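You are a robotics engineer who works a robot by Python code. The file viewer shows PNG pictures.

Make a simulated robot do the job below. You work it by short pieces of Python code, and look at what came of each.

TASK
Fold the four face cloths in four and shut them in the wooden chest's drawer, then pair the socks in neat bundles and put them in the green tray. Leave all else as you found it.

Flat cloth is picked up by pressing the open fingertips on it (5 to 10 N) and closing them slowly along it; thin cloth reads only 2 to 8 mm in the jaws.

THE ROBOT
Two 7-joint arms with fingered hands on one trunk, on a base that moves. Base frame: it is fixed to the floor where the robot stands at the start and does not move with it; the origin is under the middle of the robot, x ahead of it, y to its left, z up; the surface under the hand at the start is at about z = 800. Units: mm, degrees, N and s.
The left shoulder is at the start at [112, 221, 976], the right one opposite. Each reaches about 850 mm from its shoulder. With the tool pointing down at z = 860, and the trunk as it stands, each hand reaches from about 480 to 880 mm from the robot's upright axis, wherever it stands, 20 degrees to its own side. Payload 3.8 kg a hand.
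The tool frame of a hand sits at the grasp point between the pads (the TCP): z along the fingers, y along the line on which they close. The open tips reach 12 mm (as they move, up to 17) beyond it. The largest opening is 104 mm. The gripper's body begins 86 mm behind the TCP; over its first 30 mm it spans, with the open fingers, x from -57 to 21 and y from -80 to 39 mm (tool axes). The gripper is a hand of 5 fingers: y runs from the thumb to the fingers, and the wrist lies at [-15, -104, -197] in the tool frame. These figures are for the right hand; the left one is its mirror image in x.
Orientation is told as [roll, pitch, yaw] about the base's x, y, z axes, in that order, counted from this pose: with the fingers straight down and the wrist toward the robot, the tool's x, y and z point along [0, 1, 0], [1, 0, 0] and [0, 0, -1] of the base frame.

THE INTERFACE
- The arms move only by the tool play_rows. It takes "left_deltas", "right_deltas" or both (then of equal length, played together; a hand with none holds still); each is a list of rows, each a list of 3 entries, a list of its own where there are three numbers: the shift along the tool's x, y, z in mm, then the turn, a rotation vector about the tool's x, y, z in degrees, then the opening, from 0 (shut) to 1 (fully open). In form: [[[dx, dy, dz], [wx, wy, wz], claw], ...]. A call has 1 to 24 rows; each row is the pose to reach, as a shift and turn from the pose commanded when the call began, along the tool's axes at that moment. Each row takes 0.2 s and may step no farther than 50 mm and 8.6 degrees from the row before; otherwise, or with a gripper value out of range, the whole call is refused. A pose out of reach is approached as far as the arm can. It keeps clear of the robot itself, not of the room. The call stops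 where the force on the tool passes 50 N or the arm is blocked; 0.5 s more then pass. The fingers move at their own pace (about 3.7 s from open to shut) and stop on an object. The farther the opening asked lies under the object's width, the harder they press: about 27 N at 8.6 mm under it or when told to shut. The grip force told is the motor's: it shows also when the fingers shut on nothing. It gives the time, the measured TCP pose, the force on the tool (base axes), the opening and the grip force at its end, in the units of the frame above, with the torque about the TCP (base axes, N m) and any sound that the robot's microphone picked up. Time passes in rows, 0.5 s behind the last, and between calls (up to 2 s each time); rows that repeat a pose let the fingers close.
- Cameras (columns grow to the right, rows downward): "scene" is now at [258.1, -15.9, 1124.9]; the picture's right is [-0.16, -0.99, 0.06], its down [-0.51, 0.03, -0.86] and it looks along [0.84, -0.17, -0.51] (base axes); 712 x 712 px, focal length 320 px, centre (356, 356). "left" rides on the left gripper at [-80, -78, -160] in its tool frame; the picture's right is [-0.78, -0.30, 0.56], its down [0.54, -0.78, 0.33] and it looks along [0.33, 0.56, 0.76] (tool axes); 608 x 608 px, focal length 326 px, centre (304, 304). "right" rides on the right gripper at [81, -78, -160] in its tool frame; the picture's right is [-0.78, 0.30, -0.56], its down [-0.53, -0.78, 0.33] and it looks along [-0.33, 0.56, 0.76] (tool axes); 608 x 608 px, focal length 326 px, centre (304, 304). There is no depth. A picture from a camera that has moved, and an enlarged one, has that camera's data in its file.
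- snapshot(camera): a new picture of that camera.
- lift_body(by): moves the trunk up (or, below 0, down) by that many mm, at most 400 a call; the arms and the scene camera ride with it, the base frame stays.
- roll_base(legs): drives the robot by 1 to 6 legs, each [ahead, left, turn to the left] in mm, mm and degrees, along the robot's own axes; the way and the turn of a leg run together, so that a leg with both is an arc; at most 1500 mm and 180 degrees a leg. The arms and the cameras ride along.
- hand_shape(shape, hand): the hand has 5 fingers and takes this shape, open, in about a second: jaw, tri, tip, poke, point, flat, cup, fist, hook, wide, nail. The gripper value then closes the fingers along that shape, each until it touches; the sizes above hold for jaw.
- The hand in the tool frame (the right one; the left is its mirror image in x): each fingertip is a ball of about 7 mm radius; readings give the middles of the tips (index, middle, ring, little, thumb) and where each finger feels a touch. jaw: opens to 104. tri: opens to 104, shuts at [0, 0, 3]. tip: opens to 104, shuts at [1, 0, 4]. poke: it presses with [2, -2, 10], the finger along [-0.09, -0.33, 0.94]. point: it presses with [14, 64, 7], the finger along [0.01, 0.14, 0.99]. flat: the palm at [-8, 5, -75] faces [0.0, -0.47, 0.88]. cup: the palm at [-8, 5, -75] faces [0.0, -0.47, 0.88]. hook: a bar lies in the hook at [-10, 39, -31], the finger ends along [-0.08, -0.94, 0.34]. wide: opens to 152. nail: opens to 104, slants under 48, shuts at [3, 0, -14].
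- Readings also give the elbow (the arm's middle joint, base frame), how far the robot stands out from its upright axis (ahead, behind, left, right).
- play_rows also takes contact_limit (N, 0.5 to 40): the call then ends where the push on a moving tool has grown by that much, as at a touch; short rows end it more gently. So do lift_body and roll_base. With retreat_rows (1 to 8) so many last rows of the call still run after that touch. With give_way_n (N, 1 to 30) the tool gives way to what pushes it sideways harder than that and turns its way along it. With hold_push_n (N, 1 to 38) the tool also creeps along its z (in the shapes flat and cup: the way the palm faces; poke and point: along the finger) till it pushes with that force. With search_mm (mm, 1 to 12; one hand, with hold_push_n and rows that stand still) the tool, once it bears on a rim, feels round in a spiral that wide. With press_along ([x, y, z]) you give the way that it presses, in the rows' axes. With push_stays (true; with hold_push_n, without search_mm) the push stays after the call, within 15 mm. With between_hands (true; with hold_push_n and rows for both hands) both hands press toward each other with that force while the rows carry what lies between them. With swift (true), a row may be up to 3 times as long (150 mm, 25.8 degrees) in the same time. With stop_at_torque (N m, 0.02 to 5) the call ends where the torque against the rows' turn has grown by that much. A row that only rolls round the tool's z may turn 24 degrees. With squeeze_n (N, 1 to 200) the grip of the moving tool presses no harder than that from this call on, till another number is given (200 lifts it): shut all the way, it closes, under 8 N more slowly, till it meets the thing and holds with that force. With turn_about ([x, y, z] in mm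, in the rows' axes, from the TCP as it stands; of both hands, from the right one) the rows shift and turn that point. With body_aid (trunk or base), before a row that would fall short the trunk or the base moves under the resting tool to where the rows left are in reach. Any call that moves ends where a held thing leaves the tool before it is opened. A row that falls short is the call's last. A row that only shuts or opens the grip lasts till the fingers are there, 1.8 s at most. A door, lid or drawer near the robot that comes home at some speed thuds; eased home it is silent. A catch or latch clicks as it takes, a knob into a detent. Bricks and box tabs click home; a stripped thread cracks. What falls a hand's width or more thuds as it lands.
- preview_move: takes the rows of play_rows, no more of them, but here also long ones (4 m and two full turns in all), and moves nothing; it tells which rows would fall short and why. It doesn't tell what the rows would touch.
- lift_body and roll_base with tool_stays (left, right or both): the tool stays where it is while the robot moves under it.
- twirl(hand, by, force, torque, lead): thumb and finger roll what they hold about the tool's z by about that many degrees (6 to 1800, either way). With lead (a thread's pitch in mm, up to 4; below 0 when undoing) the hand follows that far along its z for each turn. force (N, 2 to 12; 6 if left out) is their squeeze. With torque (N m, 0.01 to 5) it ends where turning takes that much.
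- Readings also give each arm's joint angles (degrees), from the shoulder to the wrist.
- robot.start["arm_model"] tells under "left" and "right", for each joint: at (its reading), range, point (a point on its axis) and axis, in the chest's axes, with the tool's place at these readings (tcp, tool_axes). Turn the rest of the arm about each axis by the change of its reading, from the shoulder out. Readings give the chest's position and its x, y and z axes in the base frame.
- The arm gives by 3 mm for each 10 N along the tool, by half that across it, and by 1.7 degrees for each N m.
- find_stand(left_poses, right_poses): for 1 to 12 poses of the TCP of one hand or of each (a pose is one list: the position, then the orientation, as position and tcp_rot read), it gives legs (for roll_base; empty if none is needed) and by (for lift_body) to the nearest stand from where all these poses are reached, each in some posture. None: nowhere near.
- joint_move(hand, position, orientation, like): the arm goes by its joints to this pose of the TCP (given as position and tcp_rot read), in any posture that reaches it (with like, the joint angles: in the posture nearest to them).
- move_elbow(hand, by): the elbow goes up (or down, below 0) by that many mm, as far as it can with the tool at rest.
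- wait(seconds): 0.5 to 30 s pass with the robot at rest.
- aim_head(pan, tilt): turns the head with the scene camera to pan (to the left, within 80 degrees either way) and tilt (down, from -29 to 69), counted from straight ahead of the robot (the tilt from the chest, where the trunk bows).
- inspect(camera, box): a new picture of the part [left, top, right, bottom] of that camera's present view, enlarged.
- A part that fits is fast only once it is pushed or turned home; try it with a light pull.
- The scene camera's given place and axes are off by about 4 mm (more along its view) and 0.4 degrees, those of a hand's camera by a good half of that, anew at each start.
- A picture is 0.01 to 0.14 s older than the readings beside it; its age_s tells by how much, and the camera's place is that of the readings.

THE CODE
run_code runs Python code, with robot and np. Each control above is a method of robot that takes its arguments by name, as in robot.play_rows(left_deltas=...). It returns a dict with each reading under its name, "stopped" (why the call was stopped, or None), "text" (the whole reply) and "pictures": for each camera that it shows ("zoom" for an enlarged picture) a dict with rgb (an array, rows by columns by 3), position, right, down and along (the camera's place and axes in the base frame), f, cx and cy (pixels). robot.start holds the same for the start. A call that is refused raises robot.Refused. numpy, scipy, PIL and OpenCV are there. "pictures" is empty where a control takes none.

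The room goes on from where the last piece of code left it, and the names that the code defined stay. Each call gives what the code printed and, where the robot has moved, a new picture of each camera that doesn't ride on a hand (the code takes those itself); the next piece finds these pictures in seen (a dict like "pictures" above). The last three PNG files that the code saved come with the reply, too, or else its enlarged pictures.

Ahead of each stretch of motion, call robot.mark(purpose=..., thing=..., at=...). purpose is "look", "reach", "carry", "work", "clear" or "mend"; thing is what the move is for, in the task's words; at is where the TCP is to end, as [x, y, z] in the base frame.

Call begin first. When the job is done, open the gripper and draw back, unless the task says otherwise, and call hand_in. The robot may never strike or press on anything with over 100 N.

Request:
begin()

```text
The code runs in /workdir/runs/start0.
time_s: 0.0
left_position: [590.2, 70.2, 1030.6]
left_tcp_rot: [-0.1, -0.2, -0.4]
left_wrist_force: [0.0, 0.0, 0.0]
left_ft_torque: [0.0, 0.0, 0.0]
left_opening: 103.8
left_gripper_force: 0.1
left_shape: jaw
left_fingertips: [[-5.8, 57.7, 3.1], [11.3, 58.7, 4.6], [27.7, 59.6, -0.4], [43.2, 56.1, -19.1], [-0.1, -59.4, 1.8]]
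left_joint angles: [132.1, 31.5, -73.6, 93.1, 76.7, -98.0, 58.4]
left_elbow: [354.9, 349.2, 1078.1]
right_position: [434.0, -327.5, 1114.0]
right_tcp_rot: [0.0, 0.2, 0.6]
right_wrist_force: [0.0, 0.0, 0.0]
right_ft_torque: [0.0, 0.0, 0.0]
right_opening: 103.8
right_gripper_force: 0.1
right_shape: jaw
right_fingertips: [[6.7, 58.3, 3.4], [-11.1, 58.6, 4.5], [-27.3, 58.8, -0.1], [-43.7, 56.9, -19.3], [-0.1, -59.3, 1.6]]
right_joint angles: [159.7, 74.0, -80.5, 106.6, 99.7, -108.7, 34.0]
right_elbow: [179.1, -493.9, 1061.1]
trunk travel left (down, up): [-80.0, 376.0]
robot x, y, heading: [1.8, -0.6, 0.1]
stands out: [670.0, 320.0, 420.0, 560.0]
chest position: [74.4, 0.1, 990.0]
chest axes: [[0.9331, 0.0001, -0.3595], [0.0, 1.0, 0.0001], [0.3595, 0.0, 0.9331]]
head pan, tilt: [-9.7, 10.0]
at 0 s; pictures: scene
```

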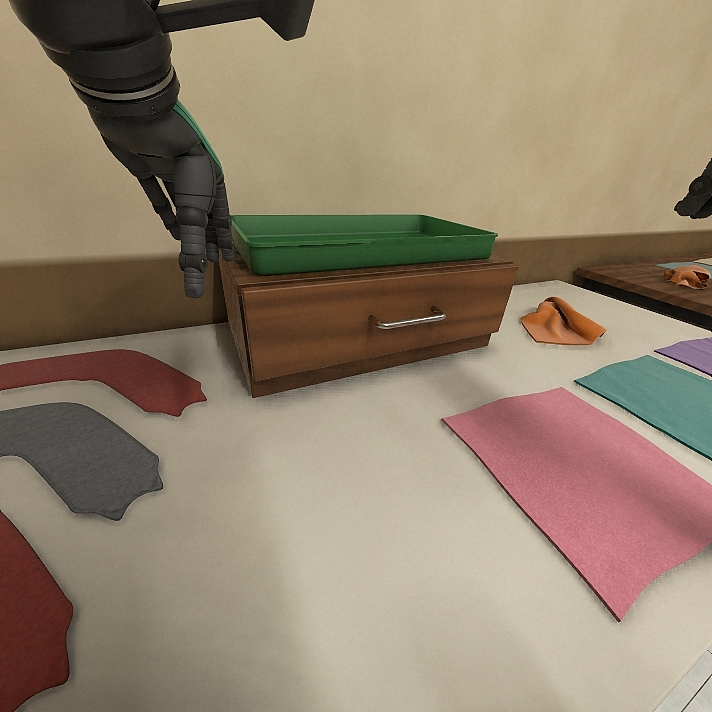

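```python
import json
print([k for k in robot.start.keys()])
print(robot.start['arm_model'])
print([m for m in dir(robot) if not m.startswith('_')])
p=robot.start['pictures']['scene']
print({k:v for k,v in p.items() if k!='rgb'})
from PIL import Image
a=robot.snapshot(camera='left'); b=robot.snapshot(camera='right')
print(a['text'])
Image.fromarray(a['pictures']['left']['rgb']).save('l.png')
Image.fromarray(b['pictures']['right']['rgb']).save('r.png')
```

```text
['stopped', 'text', 'time_s', 'left_position', 'left_tcp_rot', 'left_wrist_force', 'left_ft_torque', 'left_opening', 'left_gripper_force', 'left_shape', 'left_fingertips', 'left_joint angles', 'left_elbow', 'right_position', 'right_tcp_rot', 'right_wrist_force', 'right_ft_torque', 'right_opening', 'right_gripper_force', 'right_shape', 'right_fingertips', 'right_joint angles', 'right_elbow', 'trunk travel left (down, up)', 'robot x, y, heading', 'stands out', 'chest position', 'chest axes', 'head pan, tilt', 'pictures', 'arm_model']
{'left': {'at': [132.06, 31.46, -73.59, 93.07, 76.73, -98.02, 58.4], 'range': [[-66.0, 170.0], [-23.0, 147.0], [-147.0, 147.0], [2.0, 144.0], [-164.0, 164.0], [-115.0, 115.0], [-172.0, 172.0]], 'point': [[39.6, 152.1, 0.1], [39.6, 221.2, 0.1], [95.0, 266.9, 50.2], [229.8, 349.4, 183.2], [264.4, 274.8, 254.9], [297.4, 86.4, 369.5], [344.1, 86.0, 340.6]], 'axis': [[0.0, -1.0, 0.0001], [-0.6702, 0.0001, 0.7422], [-0.6331, -0.522, -0.5717], [0.7524, -0.2411, -0.6131], [-0.148, 0.845, -0.5139], [-0.4521, -0.52, -0.7248], [-0.8504, 0.0059, 0.5262]], 'slides': [False, False, False, False, False, False, False], 'tcp': [466.1, 70.2, 223.5], 'tool_axes': [[0.0075, 1.0, 0.0009], [0.932, -0.0073, 0.3625], [0.3625, -0.0019, -0.932]]}, 'right': {'at': [159.69, 74.03, -80.51, 106.6, 99.74, -108.74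, 34.02], 'range': [[-66.0, 170.0], [-23.0, 147.0], [-147.0, 147.0], [2.0, 144.0], [-164.0, 164.0], [-115.0, 115.0], [-172.0, 172.0]], 'point': [[39.6, -152.0, 0.2], [39.6, -221.0, 0.2], [47.9, -305.3, 22.8], [72.6, -493.8, 103.5], [91.4, -462.6, 206.3], [122.6, -343.3, 392.2], [169.2, -343.0, 363.0]], 'axis': [[0.0, -1.0, 0.0001], [0.9379, 0.0, -0.3468], [0.0954, -0.9614, 0.2581], [-0.9801, -0.0453, 0.1935], [0.1398, 0.5347, 0.8334], [0.305, -0.824, 0.4775], [0.8472, 0.0057, -0.5313]], 'slides': [False, False, False, False, False, False, False], 'tcp': [290.4, -327.4, 245.1], 'tool_axes': [[-0.0094, 0.9999, -0.0042], [0.9341, 0.0103, 0.3569], [0.3569, -0.0006, -0.9341]]}}
['Refused', 'start']
{'position': array([ 258.1,  -15.9, 1124.9]), 'right': array([-0.157 , -0.9857,  0.0604]), 'down': array([-0.5137,  0.0292, -0.8575]), 'along': array([ 0.8435, -0.1657, -0.5109]), 'f': 320.2, 'cx': 356.0, 'cy': 356.0, 'age_s': 0.1}
taken
at 0 s; pictures: l.png, r.png
```

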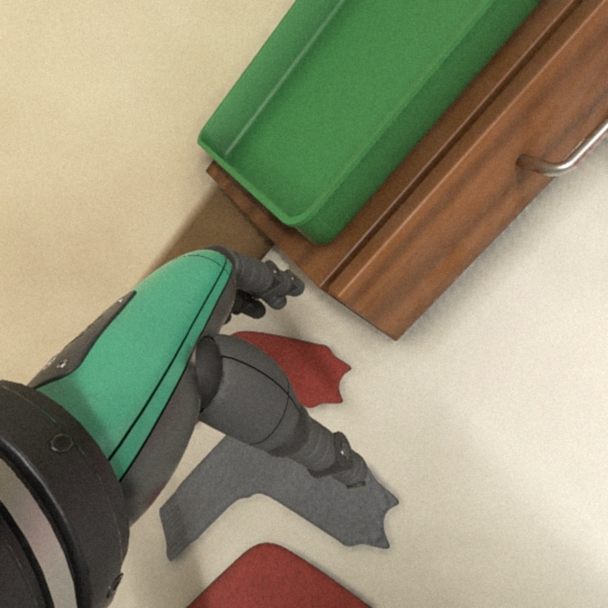

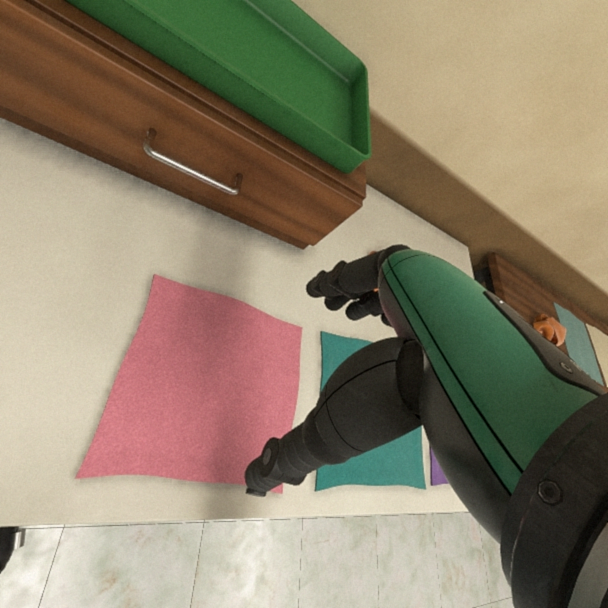

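```python
import cv2, pickle
PICS={}
def keep(name,p):
    PICS[name]=p
    Image.fromarray(p['rgb']).save(name+'.png')
keep('s0',robot.start['pictures']['scene']); PICS['l0']=a['pictures']['left']; PICS['r0']=b['pictures']['right']
robot.mark(purpose='look',thing='face cloths',at=[434,-327,1114])
r=robot.aim_head(pan=-50,tilt=25)
print(r['text'])
keep('s1',robot.snapshot(camera='scene')['pictures']['scene'])
robot.mark(purpose='look',thing='socks',at=[590,70,1030])
r=robot.aim_head(pan=42,tilt=25)
keep('s2',robot.snapshot(camera='scene')['pictures']['scene'])
```

```text
time_s: 1.5
left_position: [590.2, 70.2, 1030.6]
left_tcp_rot: [-0.1, -0.2, -0.4]
left_wrist_force: [0.1, 0.0, -0.1]
left_ft_torque: [0.0, 0.0, 0.0]
left_opening: 103.8
left_gripper_force: 0.0
left_shape: jaw
left_fingertips: [[-5.8, 57.7, 3.1], [11.3, 58.7, 4.6], [27.7, 59.6, -0.4], [43.2, 56.1, -19.1], [-0.1, -59.4, 1.8]]
left_joint angles: [132.1, 31.5, -73.6, 93.1, 76.7, -98.0, 58.4]
left_elbow: [354.9, 349.2, 1078.1]
right_position: [433.9, -327.5, 1114.0]
right_tcp_rot: [0.0, 0.2, 0.6]
right_wrist_force: [0.0, 0.1, 0.0]
right_ft_torque: [-0.01, 0.01, 0.0]
right_opening: 103.8
right_gripper_force: 0.0
right_shape: jaw
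right_fingertips: [[6.7, 58.3, 3.4], [-11.1, 58.6, 4.5], [-27.3, 58.8, -0.1], [-43.7, 56.9, -19.3], [-0.1, -59.3, 1.6]]
right_joint angles: [159.7, 74.0, -80.5, 106.6, 99.7, -108.7, 34.0]
right_elbow: [179.1, -493.9, 1061.1]
trunk travel left (down, up): [-80.0, 376.0]
robot x, y, heading: [1.8, -0.6, 0.1]
stands out: [670.0, 320.0, 420.0, 560.0]
chest position: [74.4, 0.1, 990.0]
chest axes: [[0.9331, 0.0001, -0.3595], [0.0, 1.0, 0.0001], [0.3595, -0.0001, 0.9331]]
head pan, tilt: [-50.0, 24.9]
at 4 s; pictures: scene, s0.png, s1.png, s2.png
```

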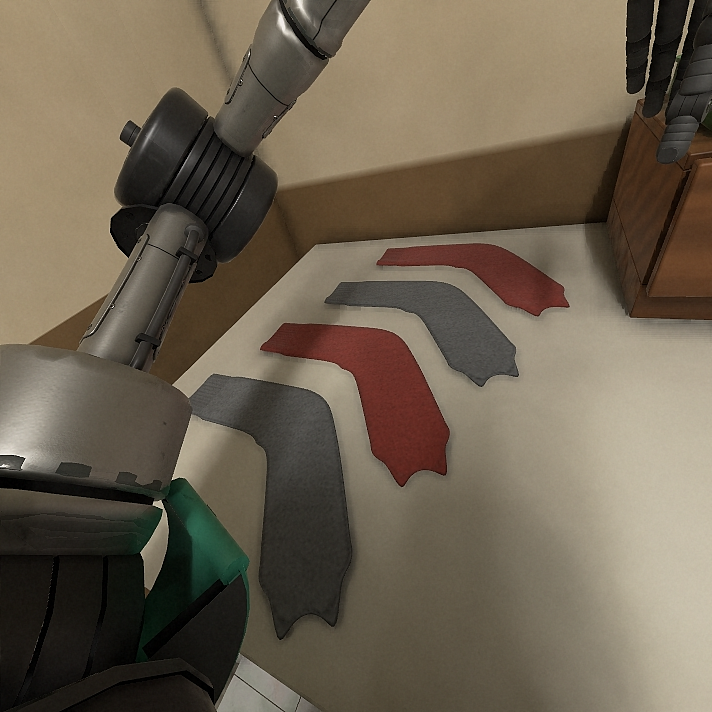

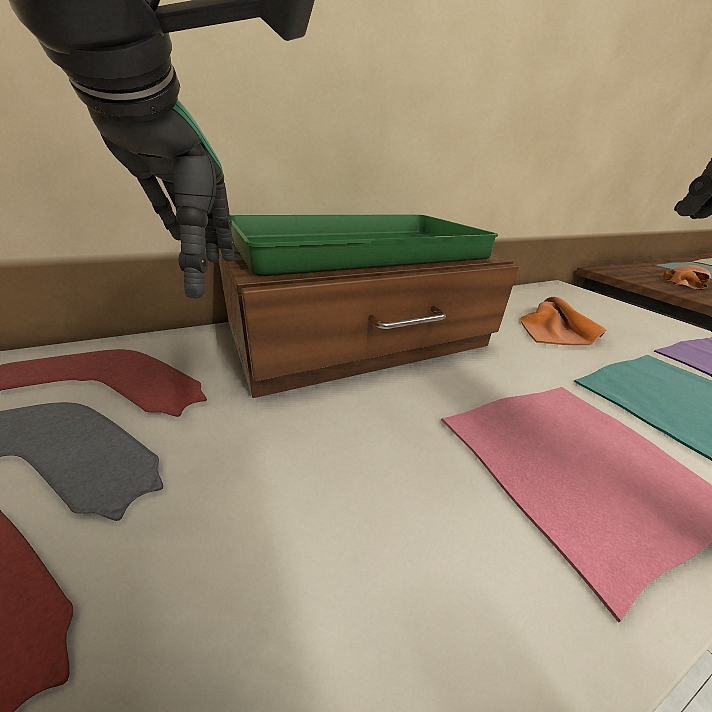

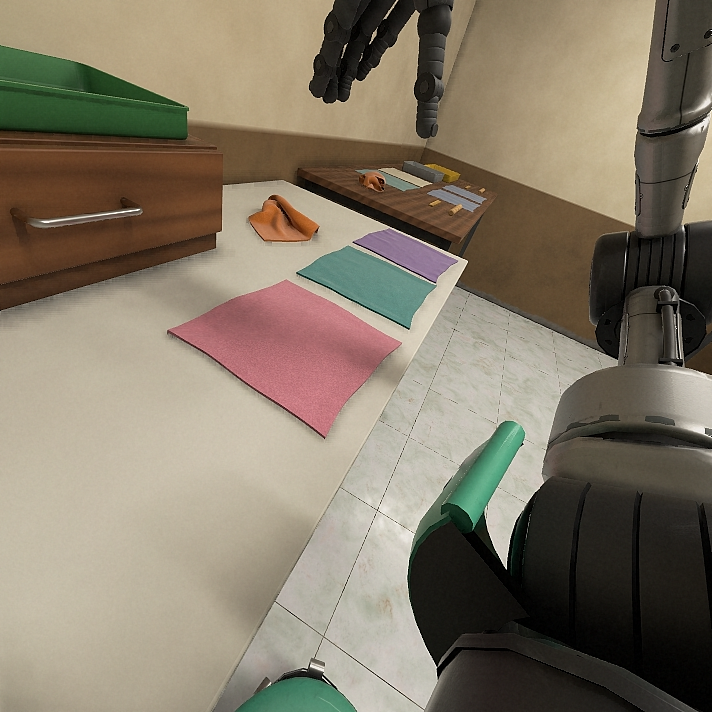

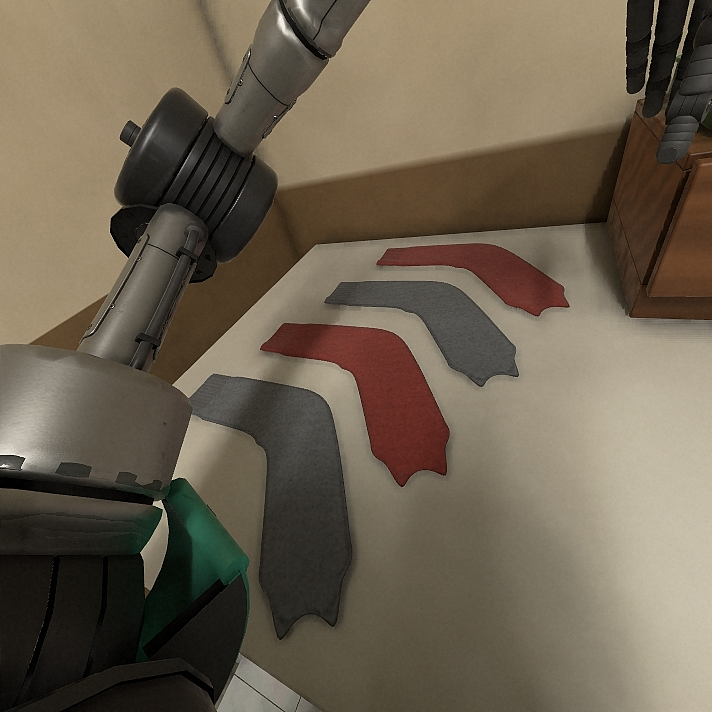

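```python
def ray(p,u,v):
    d=np.array(p['along'])+np.array(p['right'])*(u-p['cx'])/p['f']+np.array(p['down'])*(v-p['cy'])/p['f']
    return np.array(p['position'],float),d/np.linalg.norm(d)
def onz(p,u,v,z=800):
    o,d=ray(p,u,v); return o+d*(z-o[2])/d[2]
def proj(p,P):
    P=np.asarray(P,float)-np.array(p['position'])
    zc=P@np.array(p['along'])
    return np.stack([p['cx']+p['f']*(P@np.array(p['right']))/zc,p['cy']+p['f']*(P@np.array(p['down']))/zc],-1),zc
def tri(obs):
    A=np.zeros((3,3));B=np.zeros(3)
    for p,u,v in obs:
        o,d=ray(p,u,v);M=np.eye(3)-np.outer(d,d);A+=M;B+=M@o
    X=np.linalg.solve(A,B)
    return X,[float(np.linalg.norm(np.cross(X-ray(p,u,v)[0],ray(p,u,v)[1]))) for p,u,v in obs]
def top(p,x0,x1,y0,y1,z=800,s=1.0,grid=50,name=None):
    H=int((x1-x0)*s);W=int((y1-y0)*s)
    xs=x1-(np.arange(H)+.5)/s; ys=y1-(np.arange(W)+.5)/s
    X,Y=np.meshgrid(xs,ys,indexing='ij')
    uv,zc=proj(p,np.stack([X,Y,np.full_like(X,z)],-1))
    uv[zc<1]=-10
    im=cv2.remap(np.ascontiguousarray(p['rgb']),uv[...,0].astype('f4')-.5,uv[...,1].astype('f4')-.5,cv2.INTER_CUBIC)
    if grid:
        ov=im.copy()
        for x in range(int(np.ceil(x0/grid))*grid,int(x1)+1,grid):
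            r_=int((x1-x)*s);cv2.line(ov,(0,r_),(W,r_),(0,0,255),1);cv2.putText(im,str(x),(2,r_-2),0,.4,(255,255,0),1);cv2.putText(ov,str(x),(2,r_-2),0,.4,(255,255,0),1)
        for y in range(int(np.ceil(y0/grid))*grid,int(y1)+1,grid):
            c_=int((y1-y)*s);cv2.line(ov,(c_,0),(c_,H),(0,0,255),1);cv2.putText(im,str(y),(c_+2,12),0,.4,(255,255,0),1);cv2.putText(ov,str(y),(c_+2,12),0,.4,(255,255,0),1)
        im=cv2.addWeighted(im,.75,ov,.25,0)
    if name: Image.fromarray(im).save(name+'.png')
    return im
top(PICS['s1'],150,950,-1100,100,s=1,grid=100,name='t1')
top(PICS['s2'],150,950,-200,800,s=1,grid=100,name='t2')
top(PICS['r0'],150,950,-1100,100,s=1,grid=100,name='t3')
# table height from pink corners
print(tri([(PICS['s0'],441,418),(PICS['s1'],167,331),(PICS['r0'],154,274)]))
print(tri([(PICS['s0'],620,620),(PICS['s1'],325,437),(PICS['r0'],76,477)]))
print(tri([(PICS['s0'],562,387),(PICS['s1'],286,280),(PICS['r0'],302,327)]))
```

```text
(array([ 581.82320996, -212.86217311,  817.37295   ]), [2.640894371760072, 2.8477685450756205, 0.6644979382744817])
(array([ 334.61000827, -273.58092526,  811.65649073]), [2.0914928233301624, 1.0054635696978853, 1.5278867296978453])
(array([ 644.78615489, -460.23590594,  814.68292485]), [0.6477792081920715, 2.8053089649517506, 3.019413615228716])
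at 4 s; pictures: t1.png, t2.png, t3.png
```

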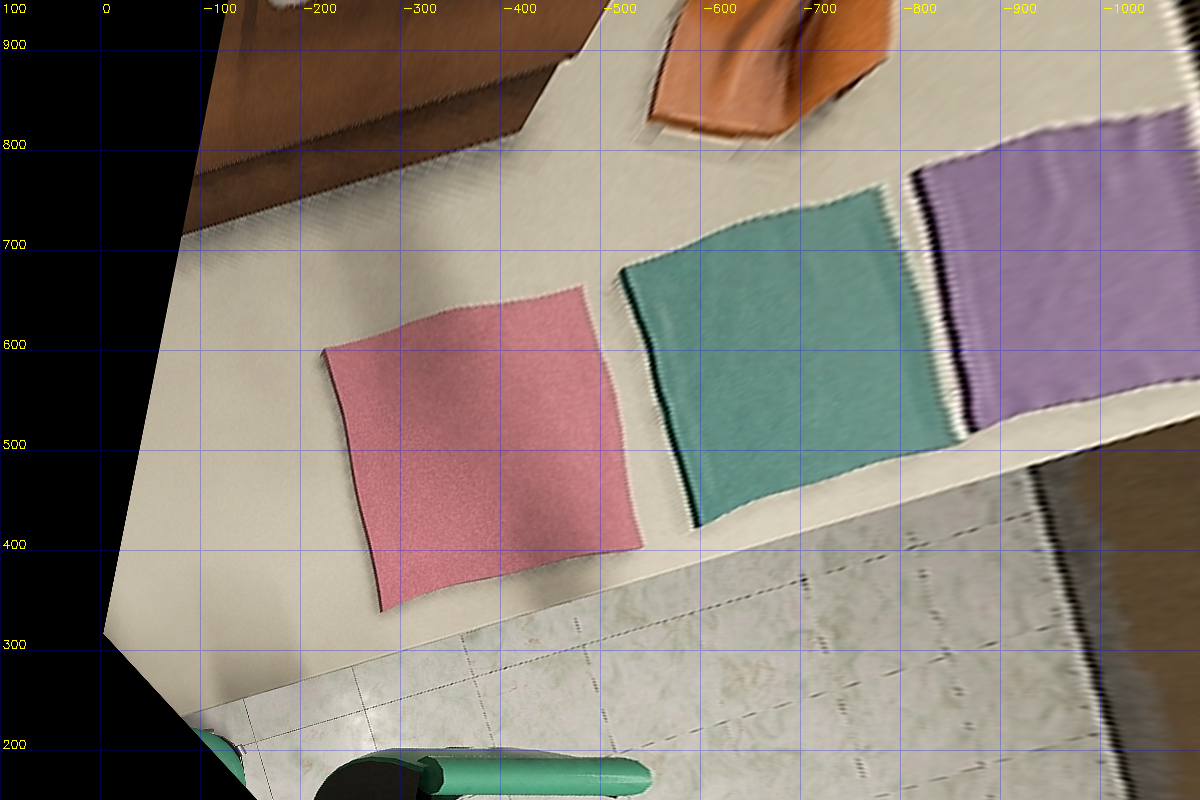

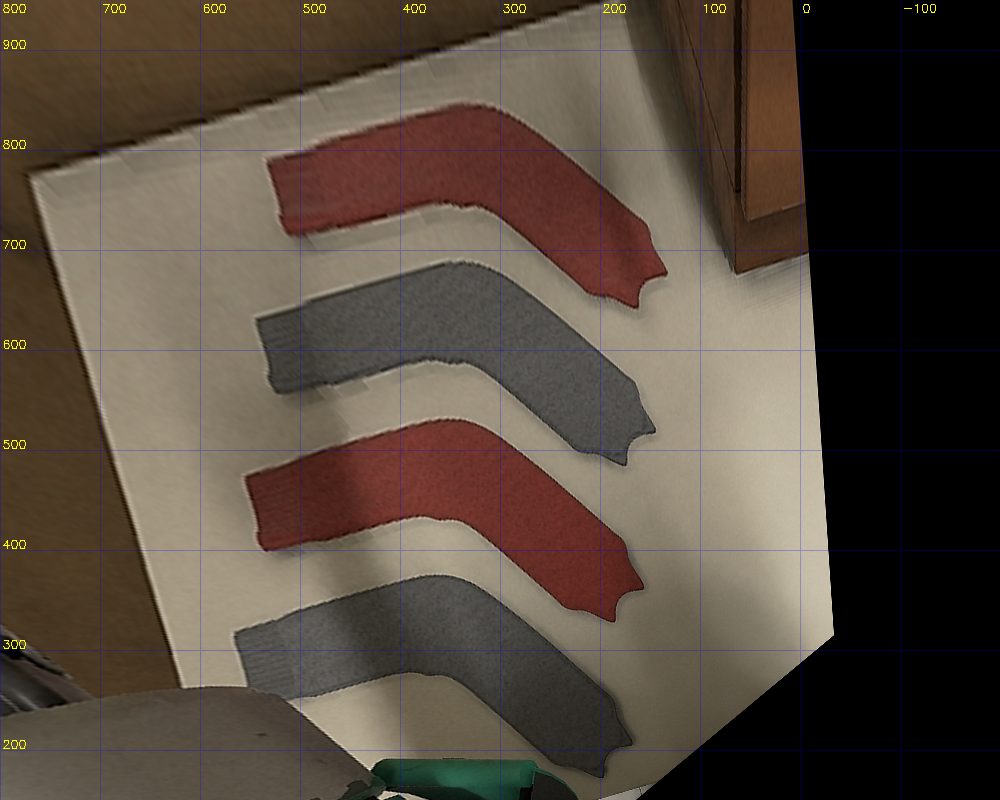

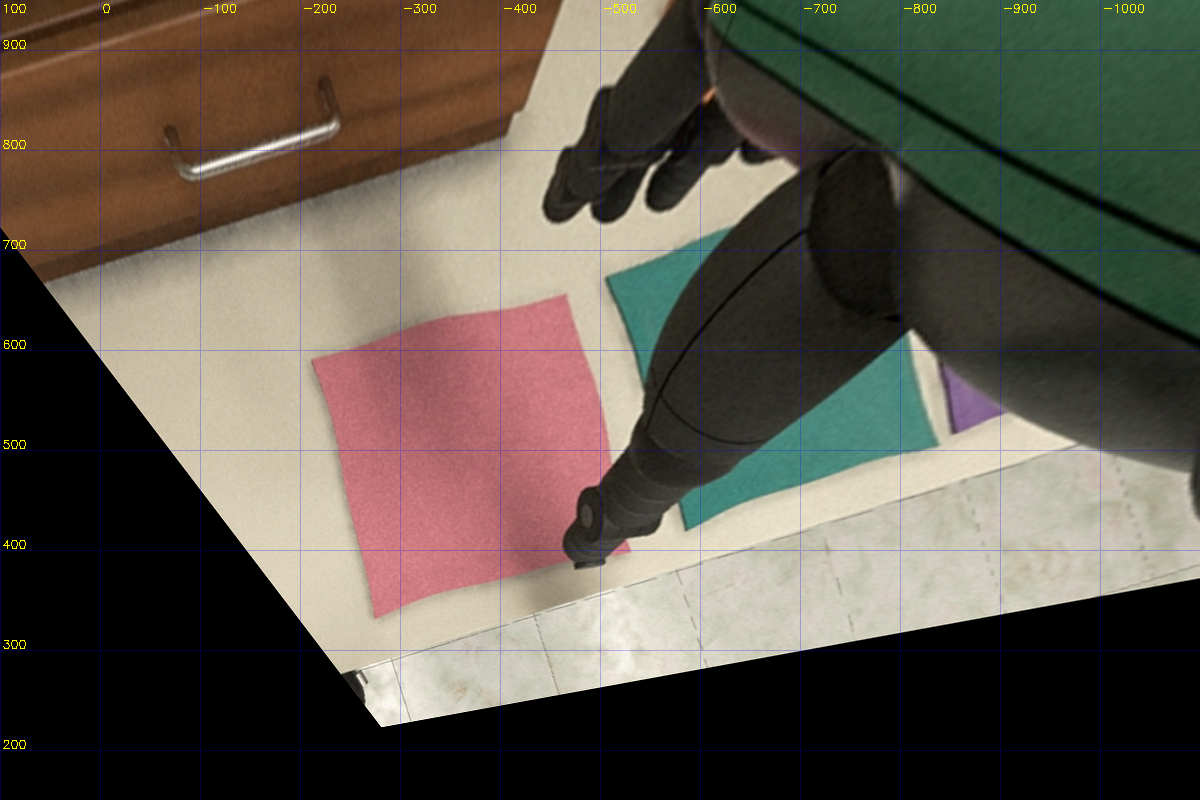

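```python
z=robot.inspect(camera='scene',box=[240,200,600,560]); keep('z1',z['pictures']['zoom'])
z=robot.inspect(camera='right',box=[460,230,608,420]); keep('z2',z['pictures']['zoom'])
Image.fromarray(PICS['s1']['rgb'][140:300,220:510]).resize((1160,640),Image.LANCZOS).save('c1.png')
print({k:v for k,v in PICS['z1'].items() if k!='rgb'},PICS['z1']['rgb'].shape)
```

```text
{'position': array([ 227.3,   62.3, 1110.4]), 'right': array([ 0.6241, -0.7434, -0.2405]), 'down': array([-0.6182, -0.2816, -0.7339]), 'along': array([ 0.4779,  0.6067, -0.6353]), 'f': 633.2, 'cx': 229.4, 'cy': 308.5, 'age_s': 0.108} (712, 712, 3)
at 4 s; pictures: z1.png, z2.png, c1.png
```

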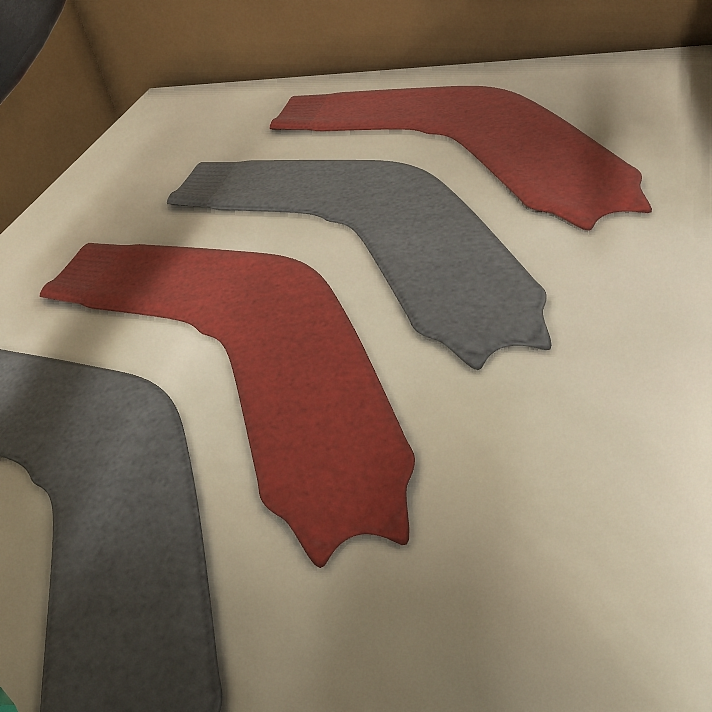

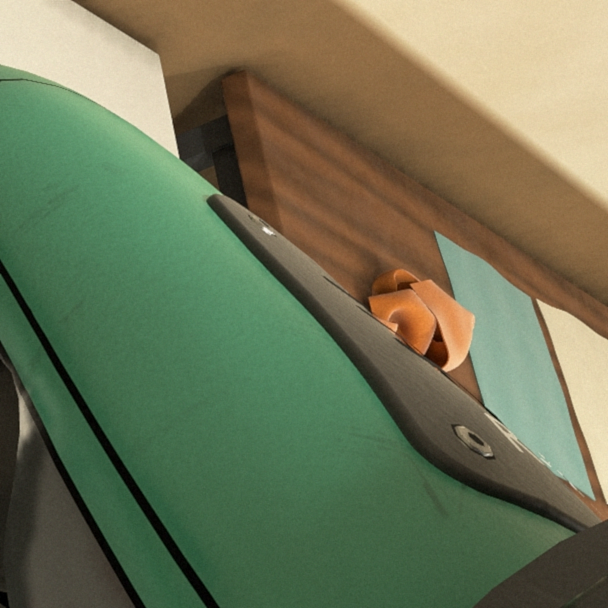

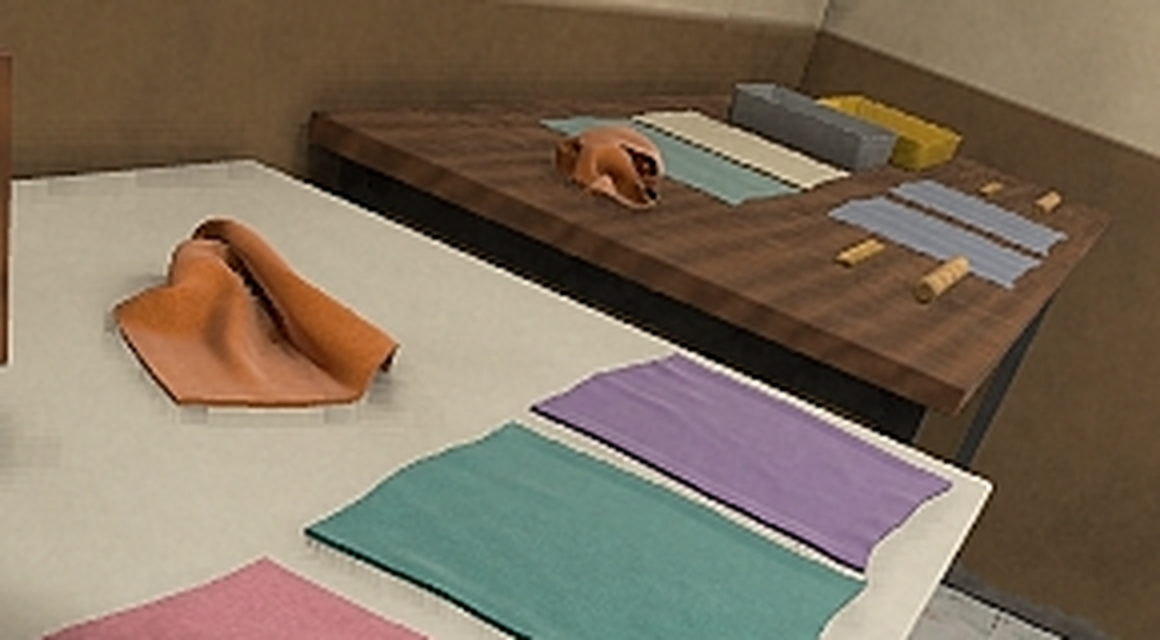

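```python
from scipy.spatial.transform import Rotation as Rot
TH=np.radians(17.0)
RT=Rot.from_euler('z',TH).as_matrix()   # table axes in base
def T(P): return np.asarray(P,float)@RT      # base->table
def B(P): return np.asarray(P,float)@RT.T    # table->base
np.set_printoptions(precision=1,suppress=True,linewidth=160)
def tt(n,obs):
    X,e=tri([(PICS[k],u,v) for k,u,v in obs]);print(n,T(X),np.array(e));return T(X)
tt('hL',[('s0',372,320),('s1',17,213),('r0',151,134)])
tt('hR',[('s0',434,311),('s1',125,202),('r0',239,178)])
tt('barL',[('s0',383,326),('s1',38,223),('r0',150,151)])
tt('barR',[('s0',441,317),('s1',136,211),('r0',233,191)])
tt('chest foot R',[('s0',488,345),('s1',216,247),('r0',305,248)])
tt('chest foot L',[('s0',252,397),('s2',629,317)])
tt('drawer top R',[('s0',518,266),('s1',223,153),('r0',362,204)])
tt('drawer bot R',[('s0',499,331),('s1',222,230),('r0',313,245)])
tt('drawer top L',[('s0',243,293),('l0',396,339)])
tt('tray FR',[('s0',497,234),('s1',189,108),('r0',368,157)])
tt('tray BR',[('s0',421,214),('r0',366,66)])
tt('tray FL',[('s0',248,246),('l0',297,226)])
tt('tray BL',[('s0',229,215),('l0',199,140)])
tt('sock toe',[('s0',207,399),('s2',569,306),('l0',351,368)])
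tt('sock toe',[('s0',163,487),('s2',518,376),('l0',399,502)])
tt('sock toe',[('s0',118,520),('s2',481,386),('l0',388,548)])
for n,k,u,v in [('edge','s1',211,711),('edge','s1',350,470),('corner','s1',467,261),('back corner','s1',283,180),('back L','s2',316,244),('edge','r0',20,525),('edge','r0',460,513),('edge','s0',655,711),('edge','s0',711,646)]:
    print(n,T(onz(PICS[k],u,v,806)))
```

```text
hL [ 620.2 -316.6  928.6] [1.3 2.8 2.1]
hR [ 623.7 -434.9  926.6] [1.  2.5 2.6]
barL [ 596.3 -321.5  927.5] [1.  2.1 1.1]
barR [ 598.9 -430.5  925.3] [1.  2.5 1.5]
chest foot R [ 648.6 -623.2  813.5] [1.  4.2 5.2]
chest foot L [ 674.6 -137.7  794.1] [0.6 0.6]
drawer top R [ 629.7 -614.4  987.2] [0.3 5.3 5.5]
drawer bot R [ 624.4 -611.7  859.8] [0.6 4.3 4.9]
drawer top L [ 570.6 -140.9 1004.7] [10. 10.]
tray FR [ 664.8 -581.3 1035.8] [0.7 5.1 4.4]
tray BR [ 890.9 -579.2 1038.6] [0.7 0.7]
tray FL [ 676.2 -160.  1028.3] [3. 3.]
tray BL [ 895.9 -164.2 1034.9] [0.5 0.5]
sock toe [675.1 -72.2 808. ] [1.4 3.3 2.8]
sock toe [532.2 -16.6 806.6] [1.8 3.3 3.4]
sock toe [509.4  22.3 805.7] [1.  2.7 3.1]
edge [ 199.5 -145.2  806. ]
edge [ 196.8 -343.9  806. ]
corner [  194.4 -1278.2   806. ]
back corner [  943.  -1283.2   806. ]
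back L [954.  502.3 806. ]
edge [ 195.5 -326.2  806. ]
edge [  197.1 -1042.    806. ]
edge [ 199.9 -327.8  806. ]
edge [ 199.1 -414.1  806. ]
at 4 s; pictures: none, as the robot has not moved
```

```python
from scipy.optimize import least_squares
AM=robot.start['arm_model']
R0=np.array([[0,1,0],[1,0,0],[0,0,-1.]]).T
def rpy2R(rpy): return Rot.from_euler('xyz',rpy,degrees=True).as_matrix()@R0
def R2rpy(R): return Rot.from_matrix(R@R0.T).as_euler('xyz',degrees=True)
def fk(h,q):
    m=AM[h];R=np.eye(3);t=np.zeros(3);pts=[]
    for i in range(7):
        p=np.array(m['point'][i]);ax=np.array(m['axis'][i]);ax=ax/np.linalg.norm(ax)
        pts.append(R@p+t)
        Ri=Rot.from_rotvec(ax*np.radians(q[i]-m['at'][i])).as_matrix()
        t=R@(p-Ri@p)+t;R=R@Ri
    return R@np.array(m['tcp'])+t,R@np.array(m['tool_axes']).T,np.array(pts)
def ik(h,P,R,q0,cp,cR,w=0.02):
    Pc=cR.T@(np.array(P)-cp);Rc=cR.T@R
    rg=np.array(AM[h]['range'])
    def f(q):
        p,r,_=fk(h,q)
        return np.r_[p-Pc,np.degrees(Rot.from_matrix(r@Rc.T).as_rotvec())*3,w*(q-q0)]
    s=least_squares(f,np.clip(q0,rg[:,0]+2.1,rg[:,1]-2.1),bounds=(rg[:,0]+2,rg[:,1]-2),max_nfev=60)
    return s.x,np.linalg.norm(s.fun[:6])
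S=robot.start
cp=np.array(S['chest position']);cR=np.array(S['chest axes']).T
qR=np.array(S['right_joint angles'])
for pitch in [0,-20,20]:
  for x in [300,380,460,540,620,700,780,860]:
    q,e=ik('right',[x,-105,815],rpy2R([0,pitch,0]),np.array([100,30,-70,90,70,-80,50.]),cp,cR)
    print(pitch,x,q,round(e,1),cR@fk('right',q)[2][3]+cp)
print(rpy2R([0,-20,0]))
def tp(u,v,z,r=0,p=0,y=0): return list(B([u,v,z]))+[r,p,y+17]
fs=robot.find_stand(left_poses=[tp(460,-395,815),tp(365,-395,920),tp(270,-395,825)],right_poses=[tp(460,-600,815),tp(365,-600,920),tp(270,-600,825)])
print(fs['text'])
```

```text
0 300 [ 147.4   29.6 -100.3  142.    98.8  -92.6  109.1] 75.6 [ 330.7 -340.1 1130.5]
0 380 [128.5  47.4 -92.6 142.   77.7 -94.6  93.9] 39.2 [ 321.2 -415.8 1040.4]
0 460 [ 98.4  53.2 -70.  140.6  55.4 -97.5  79.9] 0.0 [ 306.1 -438.   942.4]
0 540 [ 99.3  48.6 -71.3 124.7  53.7 -91.1  70.5] 0.0 [ 323.1 -421.4  941.7]
0 620 [101.3  41.7 -72.8 106.8  53.3 -84.7  61.5] 0.0 [ 346.2 -394.2  944.5]
0 700 [104.1  32.6 -74.5  85.6  54.3 -77.7  51.8] 0.0 [ 371.9 -354.1  952. ]
0 780 [107.6  19.1 -75.9  56.6  57.6 -69.3  38.8] 0.0 [ 396.7 -289.2  966.1]
0 860 [112.1  -3.2 -76.6  11.   66.2 -53.   17.5] 19.7 [ 401.2 -175.7  988.2]
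-20 300 [ 146.9   -5.3 -100.4  142.    93.5 -113.   150.1] 95.5 [ 348.1 -164.8 1140.3]
-20 380 [ 137.6   26.  -103.6  142.    69.2 -105.4  117.2] 74.3 [ 360.6 -323.1 1092.7]
-20 460 [119.3  47.1 -95.3 142.   44.7 -96.3  94.9] 35.6 [ 329.8 -414.9 1004.9]
-20 540 [ 92.1  53.2 -74.1 137.5  26.5 -88.2  78.5] 0.0 [ 300.9 -437.8  919.5]
-20 620 [ 93.7  47.7 -73.7 121.1  27.9 -79.3  72.1] 0.0 [ 321.5 -417.9  919. ]
-20 700 [ 96.4  40.2 -74.3 102.5  29.8 -70.4  65.6] 0.0 [ 347.1 -387.6  922.5]
-20 780 [100.2  30.3 -76.1  80.1  33.4 -60.4  58.3] 0.0 [ 374.6 -343.5  932.8]
-20 860 [105.5  14.9 -79.6  47.4  42.7 -46.8  46.2] 0.0 [ 400.3 -267.9  953.2]
20 300 [131.6  47.3 -92.1 142.  100.8 -93.1  93.4] 39.1 [ 317.7 -415.4 1052. ]
20 380 [ 102.3   52.8  -68.3  140.9   80.7 -102.1   84.2] 0.0 [ 309.1 -437.   956.5]
20 460 [102.   48.4 -69.6 125.3  76.2 -99.9  72.6] 0.0 [ 325.  -420.9  952.4]
20 540 [103.2  41.7 -71.  107.6  73.  -97.1  61.8] 0.0 [ 347.1 -394.3  952.9]
20 620 [105.3  32.7 -72.4  86.7  70.7 -93.5  50.4] 0.0 [ 372.  -355.   958.7]
20 700 [108.6  19.6 -73.4  58.5  69.4 -88.5  36.5] 0.0 [ 396.1 -292.4  972.1]
20 780 [114.2  -3.5 -69.6  11.   66.1 -76.3  14.5] 15.7 [ 400.2 -175.4 1002.4]
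20 860 [112.6  -2.7 -68.8  11.   63.5 -62.4  15.3] 64.8 [ 401.5 -179.9  994.3]
[[ 0.   0.9  0.3]
 [ 1.   0.   0. ]
 [ 0.   0.3 -0.9]]
legs: [[0.0, -150.0, 0.0]]
by: 0.0
at 4 s; pictures: scene
```

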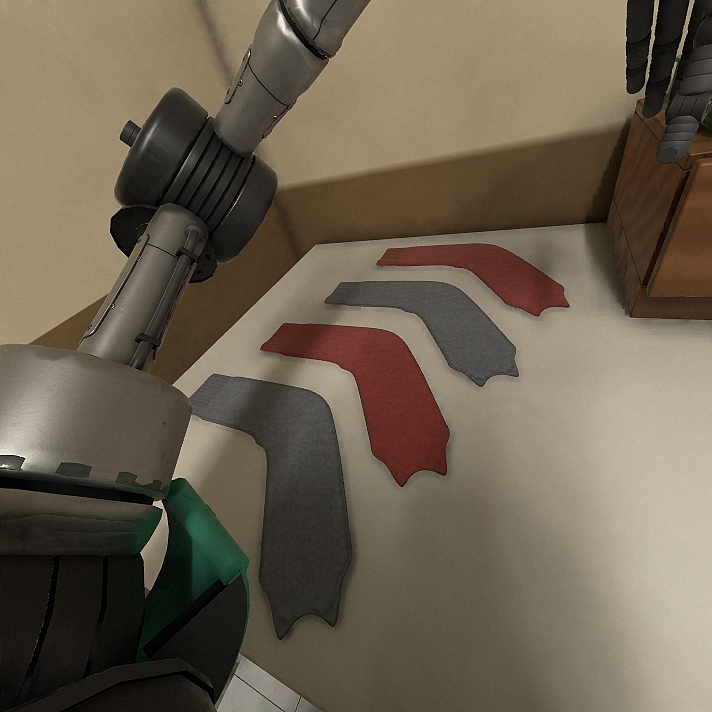

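```python
ST={}
def upd(r):
    global ST
    for k,v in r.items():
        if k not in('pictures','text'): ST[k]=v
    return r
def brief(r,hs=('left','right')):
    upd(r)
    print('t',r.get('time_s'),'stopped:',r.get('stopped'))
    for h in hs:
        if h+'_position' in r:
            rp=np.array(r[h+'_tcp_rot'])-[0,0,17]
            print(' ',h[0].upper(),'uvz',T(r[h+'_position']),'rpy',rp,'F',T(r[h+'_wrist_force']),'op',r[h+'_opening'],'gf',r[h+'_gripper_force'],'q',np.round(r[h+'_joint angles']).astype(int))
    known=('time_s','left_','right_','trunk travel','robot x','stands out','chest ','head pan')
    for l in r['text'].split('\n'):
        if not l.startswith(known) or 'touch' in l or 'mean' in l: print('   >',l)
def drive_to(u,v,head=17.0,**kw):
    x,y,hd=ST['robot x, y, heading']
    D=B([u,v,0])[:2]-[x,y]; th=np.radians(head-hd)
    a=-np.radians(hd)-th/2
    d=np.array([[np.cos(a),-np.sin(a)],[np.sin(a),np.cos(a)]])@D
    if abs(th)>1e-3: d*= (th/2)/np.sin(th/2)
    r=upd(robot.roll_base(legs=[[float(d[0]),float(d[1]),float(np.degrees(th))]],**kw))
    x,y,hd=ST['robot x, y, heading'];print('base uv',T([x,y,0])[:2],hd)
    return r
robot.mark(purpose='reach',thing='pink face cloth',at=list(B([460,-497,900])))
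r=robot.lift_body(by=130);brief(r);print(r['chest position'],r['chest axes'])
```

```text
t 5.8 stopped: None
  L uvz [ 585.5 -105.2 1158.4] rpy [  0.   -0.3 -17.4] F [-0.2 -0.2 -0.2] op 103.8 gf 0.0 q [  99   20  -50   83   51 -106   45]
  R uvz [ 320.2 -441.  1242.5] rpy [ -0.1   0.1 -16.2] F [ 0.1 -0.3  0.1] op 103.8 gf 0.1 q [ 106   64  -40  103   82 -115   31]
[16.7, -0.0, 1136.2] [[0.9871, 0.0, -0.16], [0.0, 1.0, 0.0001], [0.16, -0.0001, 0.9871]]
at 6 s; pictures: scene
```

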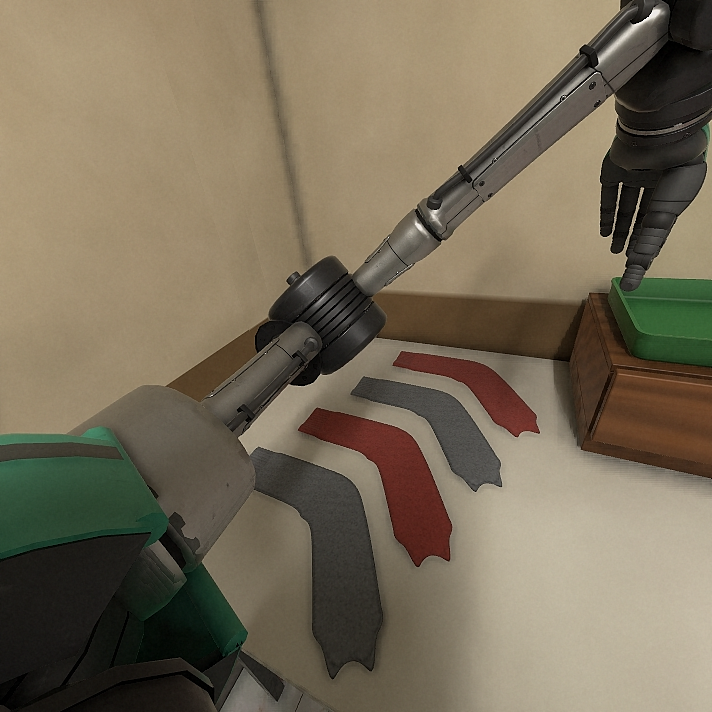

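```python
PICS['s3']=seen['scene']
cp=np.array(ST['chest position'])-[1.8,-0.6,0];cR=np.array(ST['chest axes']).T
q0=np.array([70,30,-50,90,50,-80,50.])
for (yaw,pitch,y) in [(10,0,-110),(10,-30,-110),(90,0,-100),(90,0,100)]:
  for x in [300,380,460,540,620,700,780]:
    q,e=ik('right',[x,y,815],rpy2R([0,pitch,yaw]),q0,cp,cR)
    print(yaw,pitch,y,x,q,round(e,1),cR@fk('right',q)[2][3]+cp)
```

```text
10 0 -110 300 [ 76.8  52.  -97.3 142.   33.7 -87.   83.8] 45.3 [ 240.1 -432.5 1049.1]
10 0 -110 380 [ 45.8  57.7 -64.7 140.7  22.9 -80.2  66.1] 0.0 [ 170.6 -453.1  994.2]
10 0 -110 460 [ 50.9  50.8 -61.4 125.8  29.4 -76.1  57.4] 0.0 [ 200.8 -430.2  986.5]
10 0 -110 540 [ 56.7  42.7 -60.3 108.6  33.9 -71.8  48.6] 0.0 [ 235.2 -399.5  984.1]
10 0 -110 620 [ 63.3  33.2 -60.1  88.3  37.8 -66.5  39.1] 0.0 [ 272.1 -358.9  990.5]
10 0 -110 700 [ 71.2  20.7 -59.8  61.4  42.2 -59.2  26.8] 0.0 [ 310.1 -299.7 1010.5]
10 0 -110 780 [ 84.7  -2.1 -57.5  11.1  53.1 -41.7   2.8] 13.1 [ 339.7 -184.9 1072.5]
10 -30 -110 300 [  43.    59.4 -111.4  142.   -59.4  -87.3  100.6] 32.8 [ 141.  -457.9  981. ]
10 -30 -110 380 [ 41.8  63.9 -87.7 142.  -34.9 -70.6  92.3] 8.5 [ 138.4 -469.7 1000.1]
10 -30 -110 460 [ 34.6  58.3 -66.2 133.  -20.8 -60.2  80.6] 0.0 [ 140.4 -454.6  975.6]
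10 -30 -110 540 [ 37.1  49.3 -58.  119.2 -11.6 -52.5  70.8] 0.0 [ 166.  -425.7  952.5]
10 -30 -110 620 [ 43.3  39.9 -54.6 102.7  -4.2 -45.2  61.7] 0.0 [ 202.5 -389.4  941.4]
10 -30 -110 700 [ 52.1  30.1 -54.3  82.3   2.2 -36.9  53.8] 0.0 [ 246.9 -346.3  948. ]
10 -30 -110 780 [ 63.9  17.8 -56.4  53.7  10.6 -24.9  44.9] 0.0 [ 296.6 -286.5  978.5]
90 0 -100 300 [ 43.7  68.6 -57.6 136.5  82.1 -56.7 -33.4] 0.0 [ 140.6 -483.2 1031.9]
90 0 -100 380 [ 42.5  54.8 -47.8 120.4  84.2 -68.3 -41.1] 0.0 [ 173.1 -446.3  985.3]
90 0 -100 460 [ 47.9  42.  -44.4 101.9  83.5 -76.7 -49.1] 0.0 [ 214.9 -400.6  963.2]
90 0 -100 540 [ 56.6  29.9 -43.3  79.6  81.6 -81.8 -58.9] 0.0 [ 262.2 -348.7  967.7]
90 0 -100 620 [ 69.3  15.2 -41.   46.7  77.5 -84.1 -73.9] 0.0 [ 313.9 -278.2 1006.4]
90 0 -100 700 [ 85.    3.  -51.3  11.1  87.3 -73.1 -91. ] 29.9 [ 342.5 -212.6 1076.3]
90 0 -100 780 [ 85.4   2.7 -55.3  10.9  90.9 -60.3 -92.6] 79.8 [ 342.4 -210.1 1076.4]
90 0 100 300 [ 59.4  26.8 -76.4 120.9  58.9 -65.1  -4.1] 0.0 [ 268.7 -326.3  960.2]
90 0 100 380 [ 59.2  22.5 -68.6 106.2  66.5 -67.  -18.3] 0.0 [ 275.9 -306.7  958.3]
90 0 100 460 [ 60.8  15.1 -61.7  88.1  70.8 -70.2 -32.1] 0.0 [ 289.1 -271.6  961.8]
90 0 100 540 [ 65.6   4.6 -54.8  63.8  72.2 -72.8 -47.3] 0.0 [ 307.5 -219.7  982. ]
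90 0 100 620 [ 82.9 -16.1 -42.6  11.3  72.3 -69.3 -74.8] 4.9 [ 324.2 -120.3 1073.9]
90 0 100 700 [ 84.1 -13.8 -54.4  11.   84.8 -57.3 -77.7] 52.3 [ 326.8 -127.5 1074.2]
90 0 100 780 [ 84.4 -12.3 -62.5  11.   93.4 -45.7 -80.6] 102.8 [ 328.  -132.6 1071.9]
at 6 s; pictures: none, as the robot has not moved
```

```python
robot.mark(purpose='reach',thing='pink face cloth',at=list(B([460,-497,900])))
r=drive_to(-150,-497);brief(r)
r=upd(robot.aim_head(pan=0,tilt=38))
def snap(c='scene',name=None):
    p=robot.snapshot(camera=c)['pictures'][c]
    if name: keep(name,p)
    return p
def tcam(p):
    q=dict(p)
    for k in('position','right','down','along'): q[k]=T(p[k])
    return q
def ttop(p,u0,u1,v0,v1,z=808,s=1.5,grid=50,name='t'):
    return top(tcam(p),u0,u1,v0,v1,z,s,grid,name)
p=snap();PICS['a0']=p
ttop(p,150,950,-1100,-200,s=1.2,grid=100)
print(T(p['position']))
```

```text
base uv [-152.2 -494.4] 17.3
t 9.8 stopped: None
  L uvz [ 438.4 -426.1 1160.7] rpy [ 0.  -0.4 -0.4] F [-0.2  0.1  0. ] op 103.8 gf 0.1 q [ 100   20  -50   83   51 -106   45]
  R uvz [ 282.9 -824.3 1243.9] rpy [-0.1 -0.1  0.8] F [ 0.1 -0.2  0. ] op 103.8 gf 0.1 q [ 106   64  -40  103   82 -115   31]
[   4.  -496.2 1262.1]
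at 11 s; pictures: scene, t.png
```

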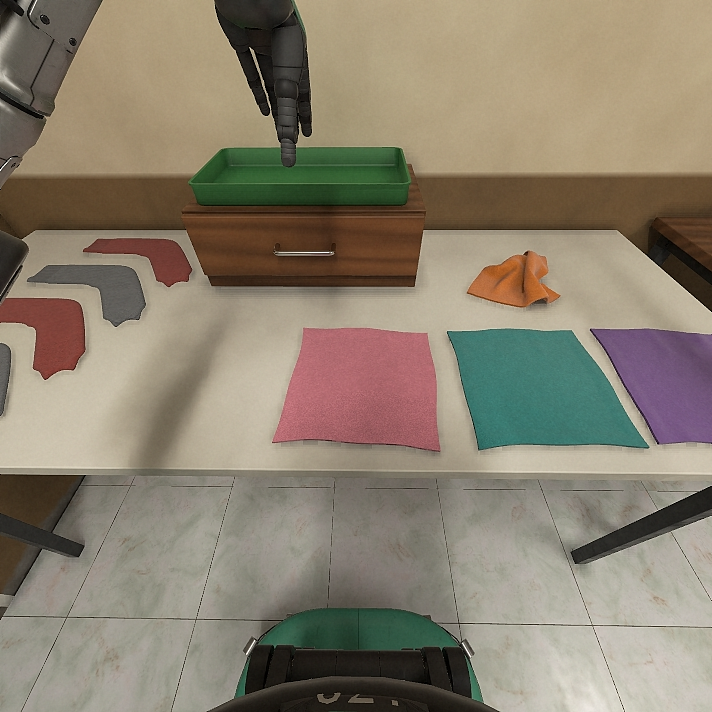

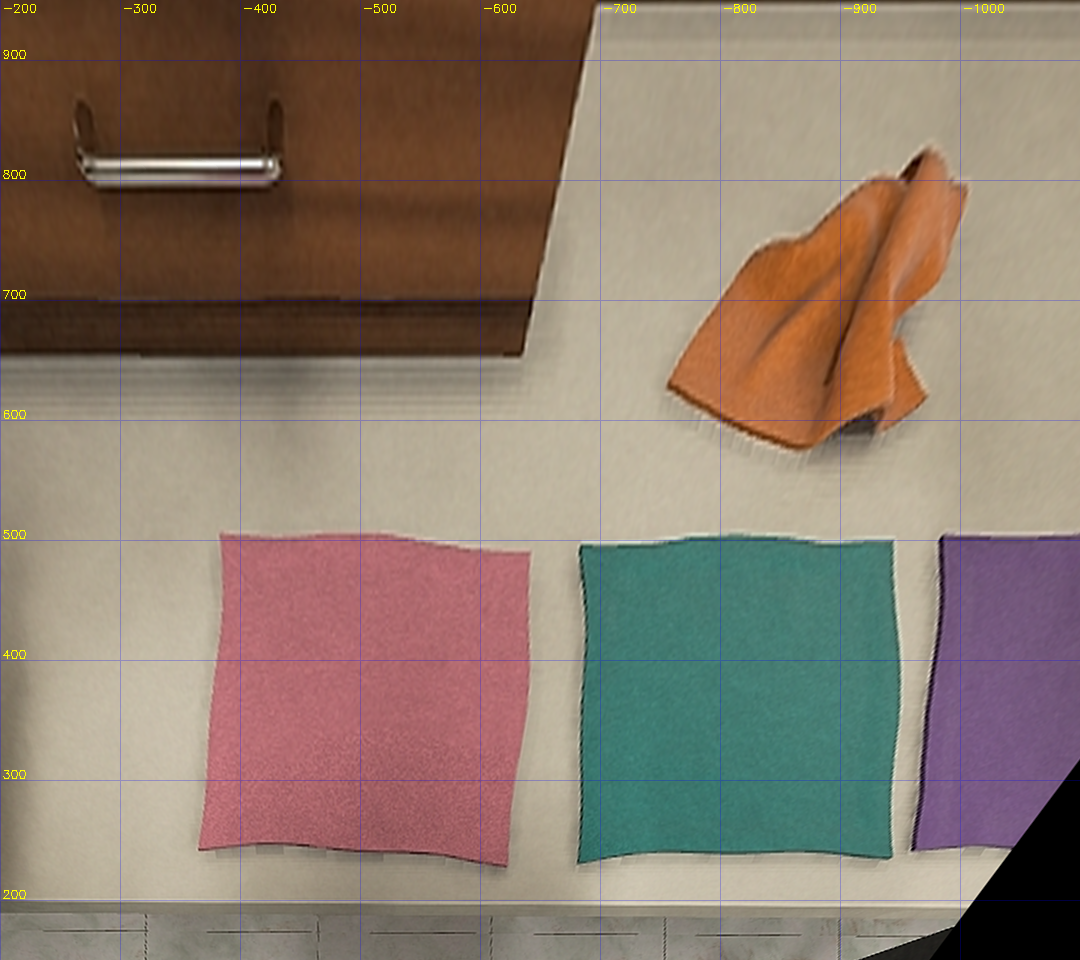

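```python
def zoom(box,name,c='scene'):
    p=robot.inspect(camera=c,box=[int(b) for b in box])['pictures']['zoom'];keep(name,p);return p
zoom([455,220,575,340],'zo');zoom([260,290,460,490],'zp')
for n,(u,v) in dict(FL=(304,328),FR=(428,333),NL=(273,442),NR=(440,451)).items():
    print(n,T(onz(p,u,v,808)))
print(tri([(PICS['s0'],441,418),(PICS['s1'],167,331),(PICS['r0'],154,274),(p,304,328)]))
print(tri([(PICS['s0'],620,620),(PICS['s1'],325,437),(PICS['r0'],76,477),(p,273,442)]))
```

```text
FL [ 504.6 -384.8  808. ]
FR [ 490.  -643.3  808. ]
NL [ 242.7 -366.6  808. ]
NR [ 228.7 -622.5  808. ]
(array([ 590.1, -216.9,  809.4]), [2.3715092002107183, 1.865603137354483, 6.813581277269411, 5.508310975080606])
(array([ 336.5, -276.7,  807.4]), [1.3045901675218332, 0.8487846317244938, 4.328191200806685, 4.053831677541639])
at 11 s; pictures: zo.png, zp.png
```

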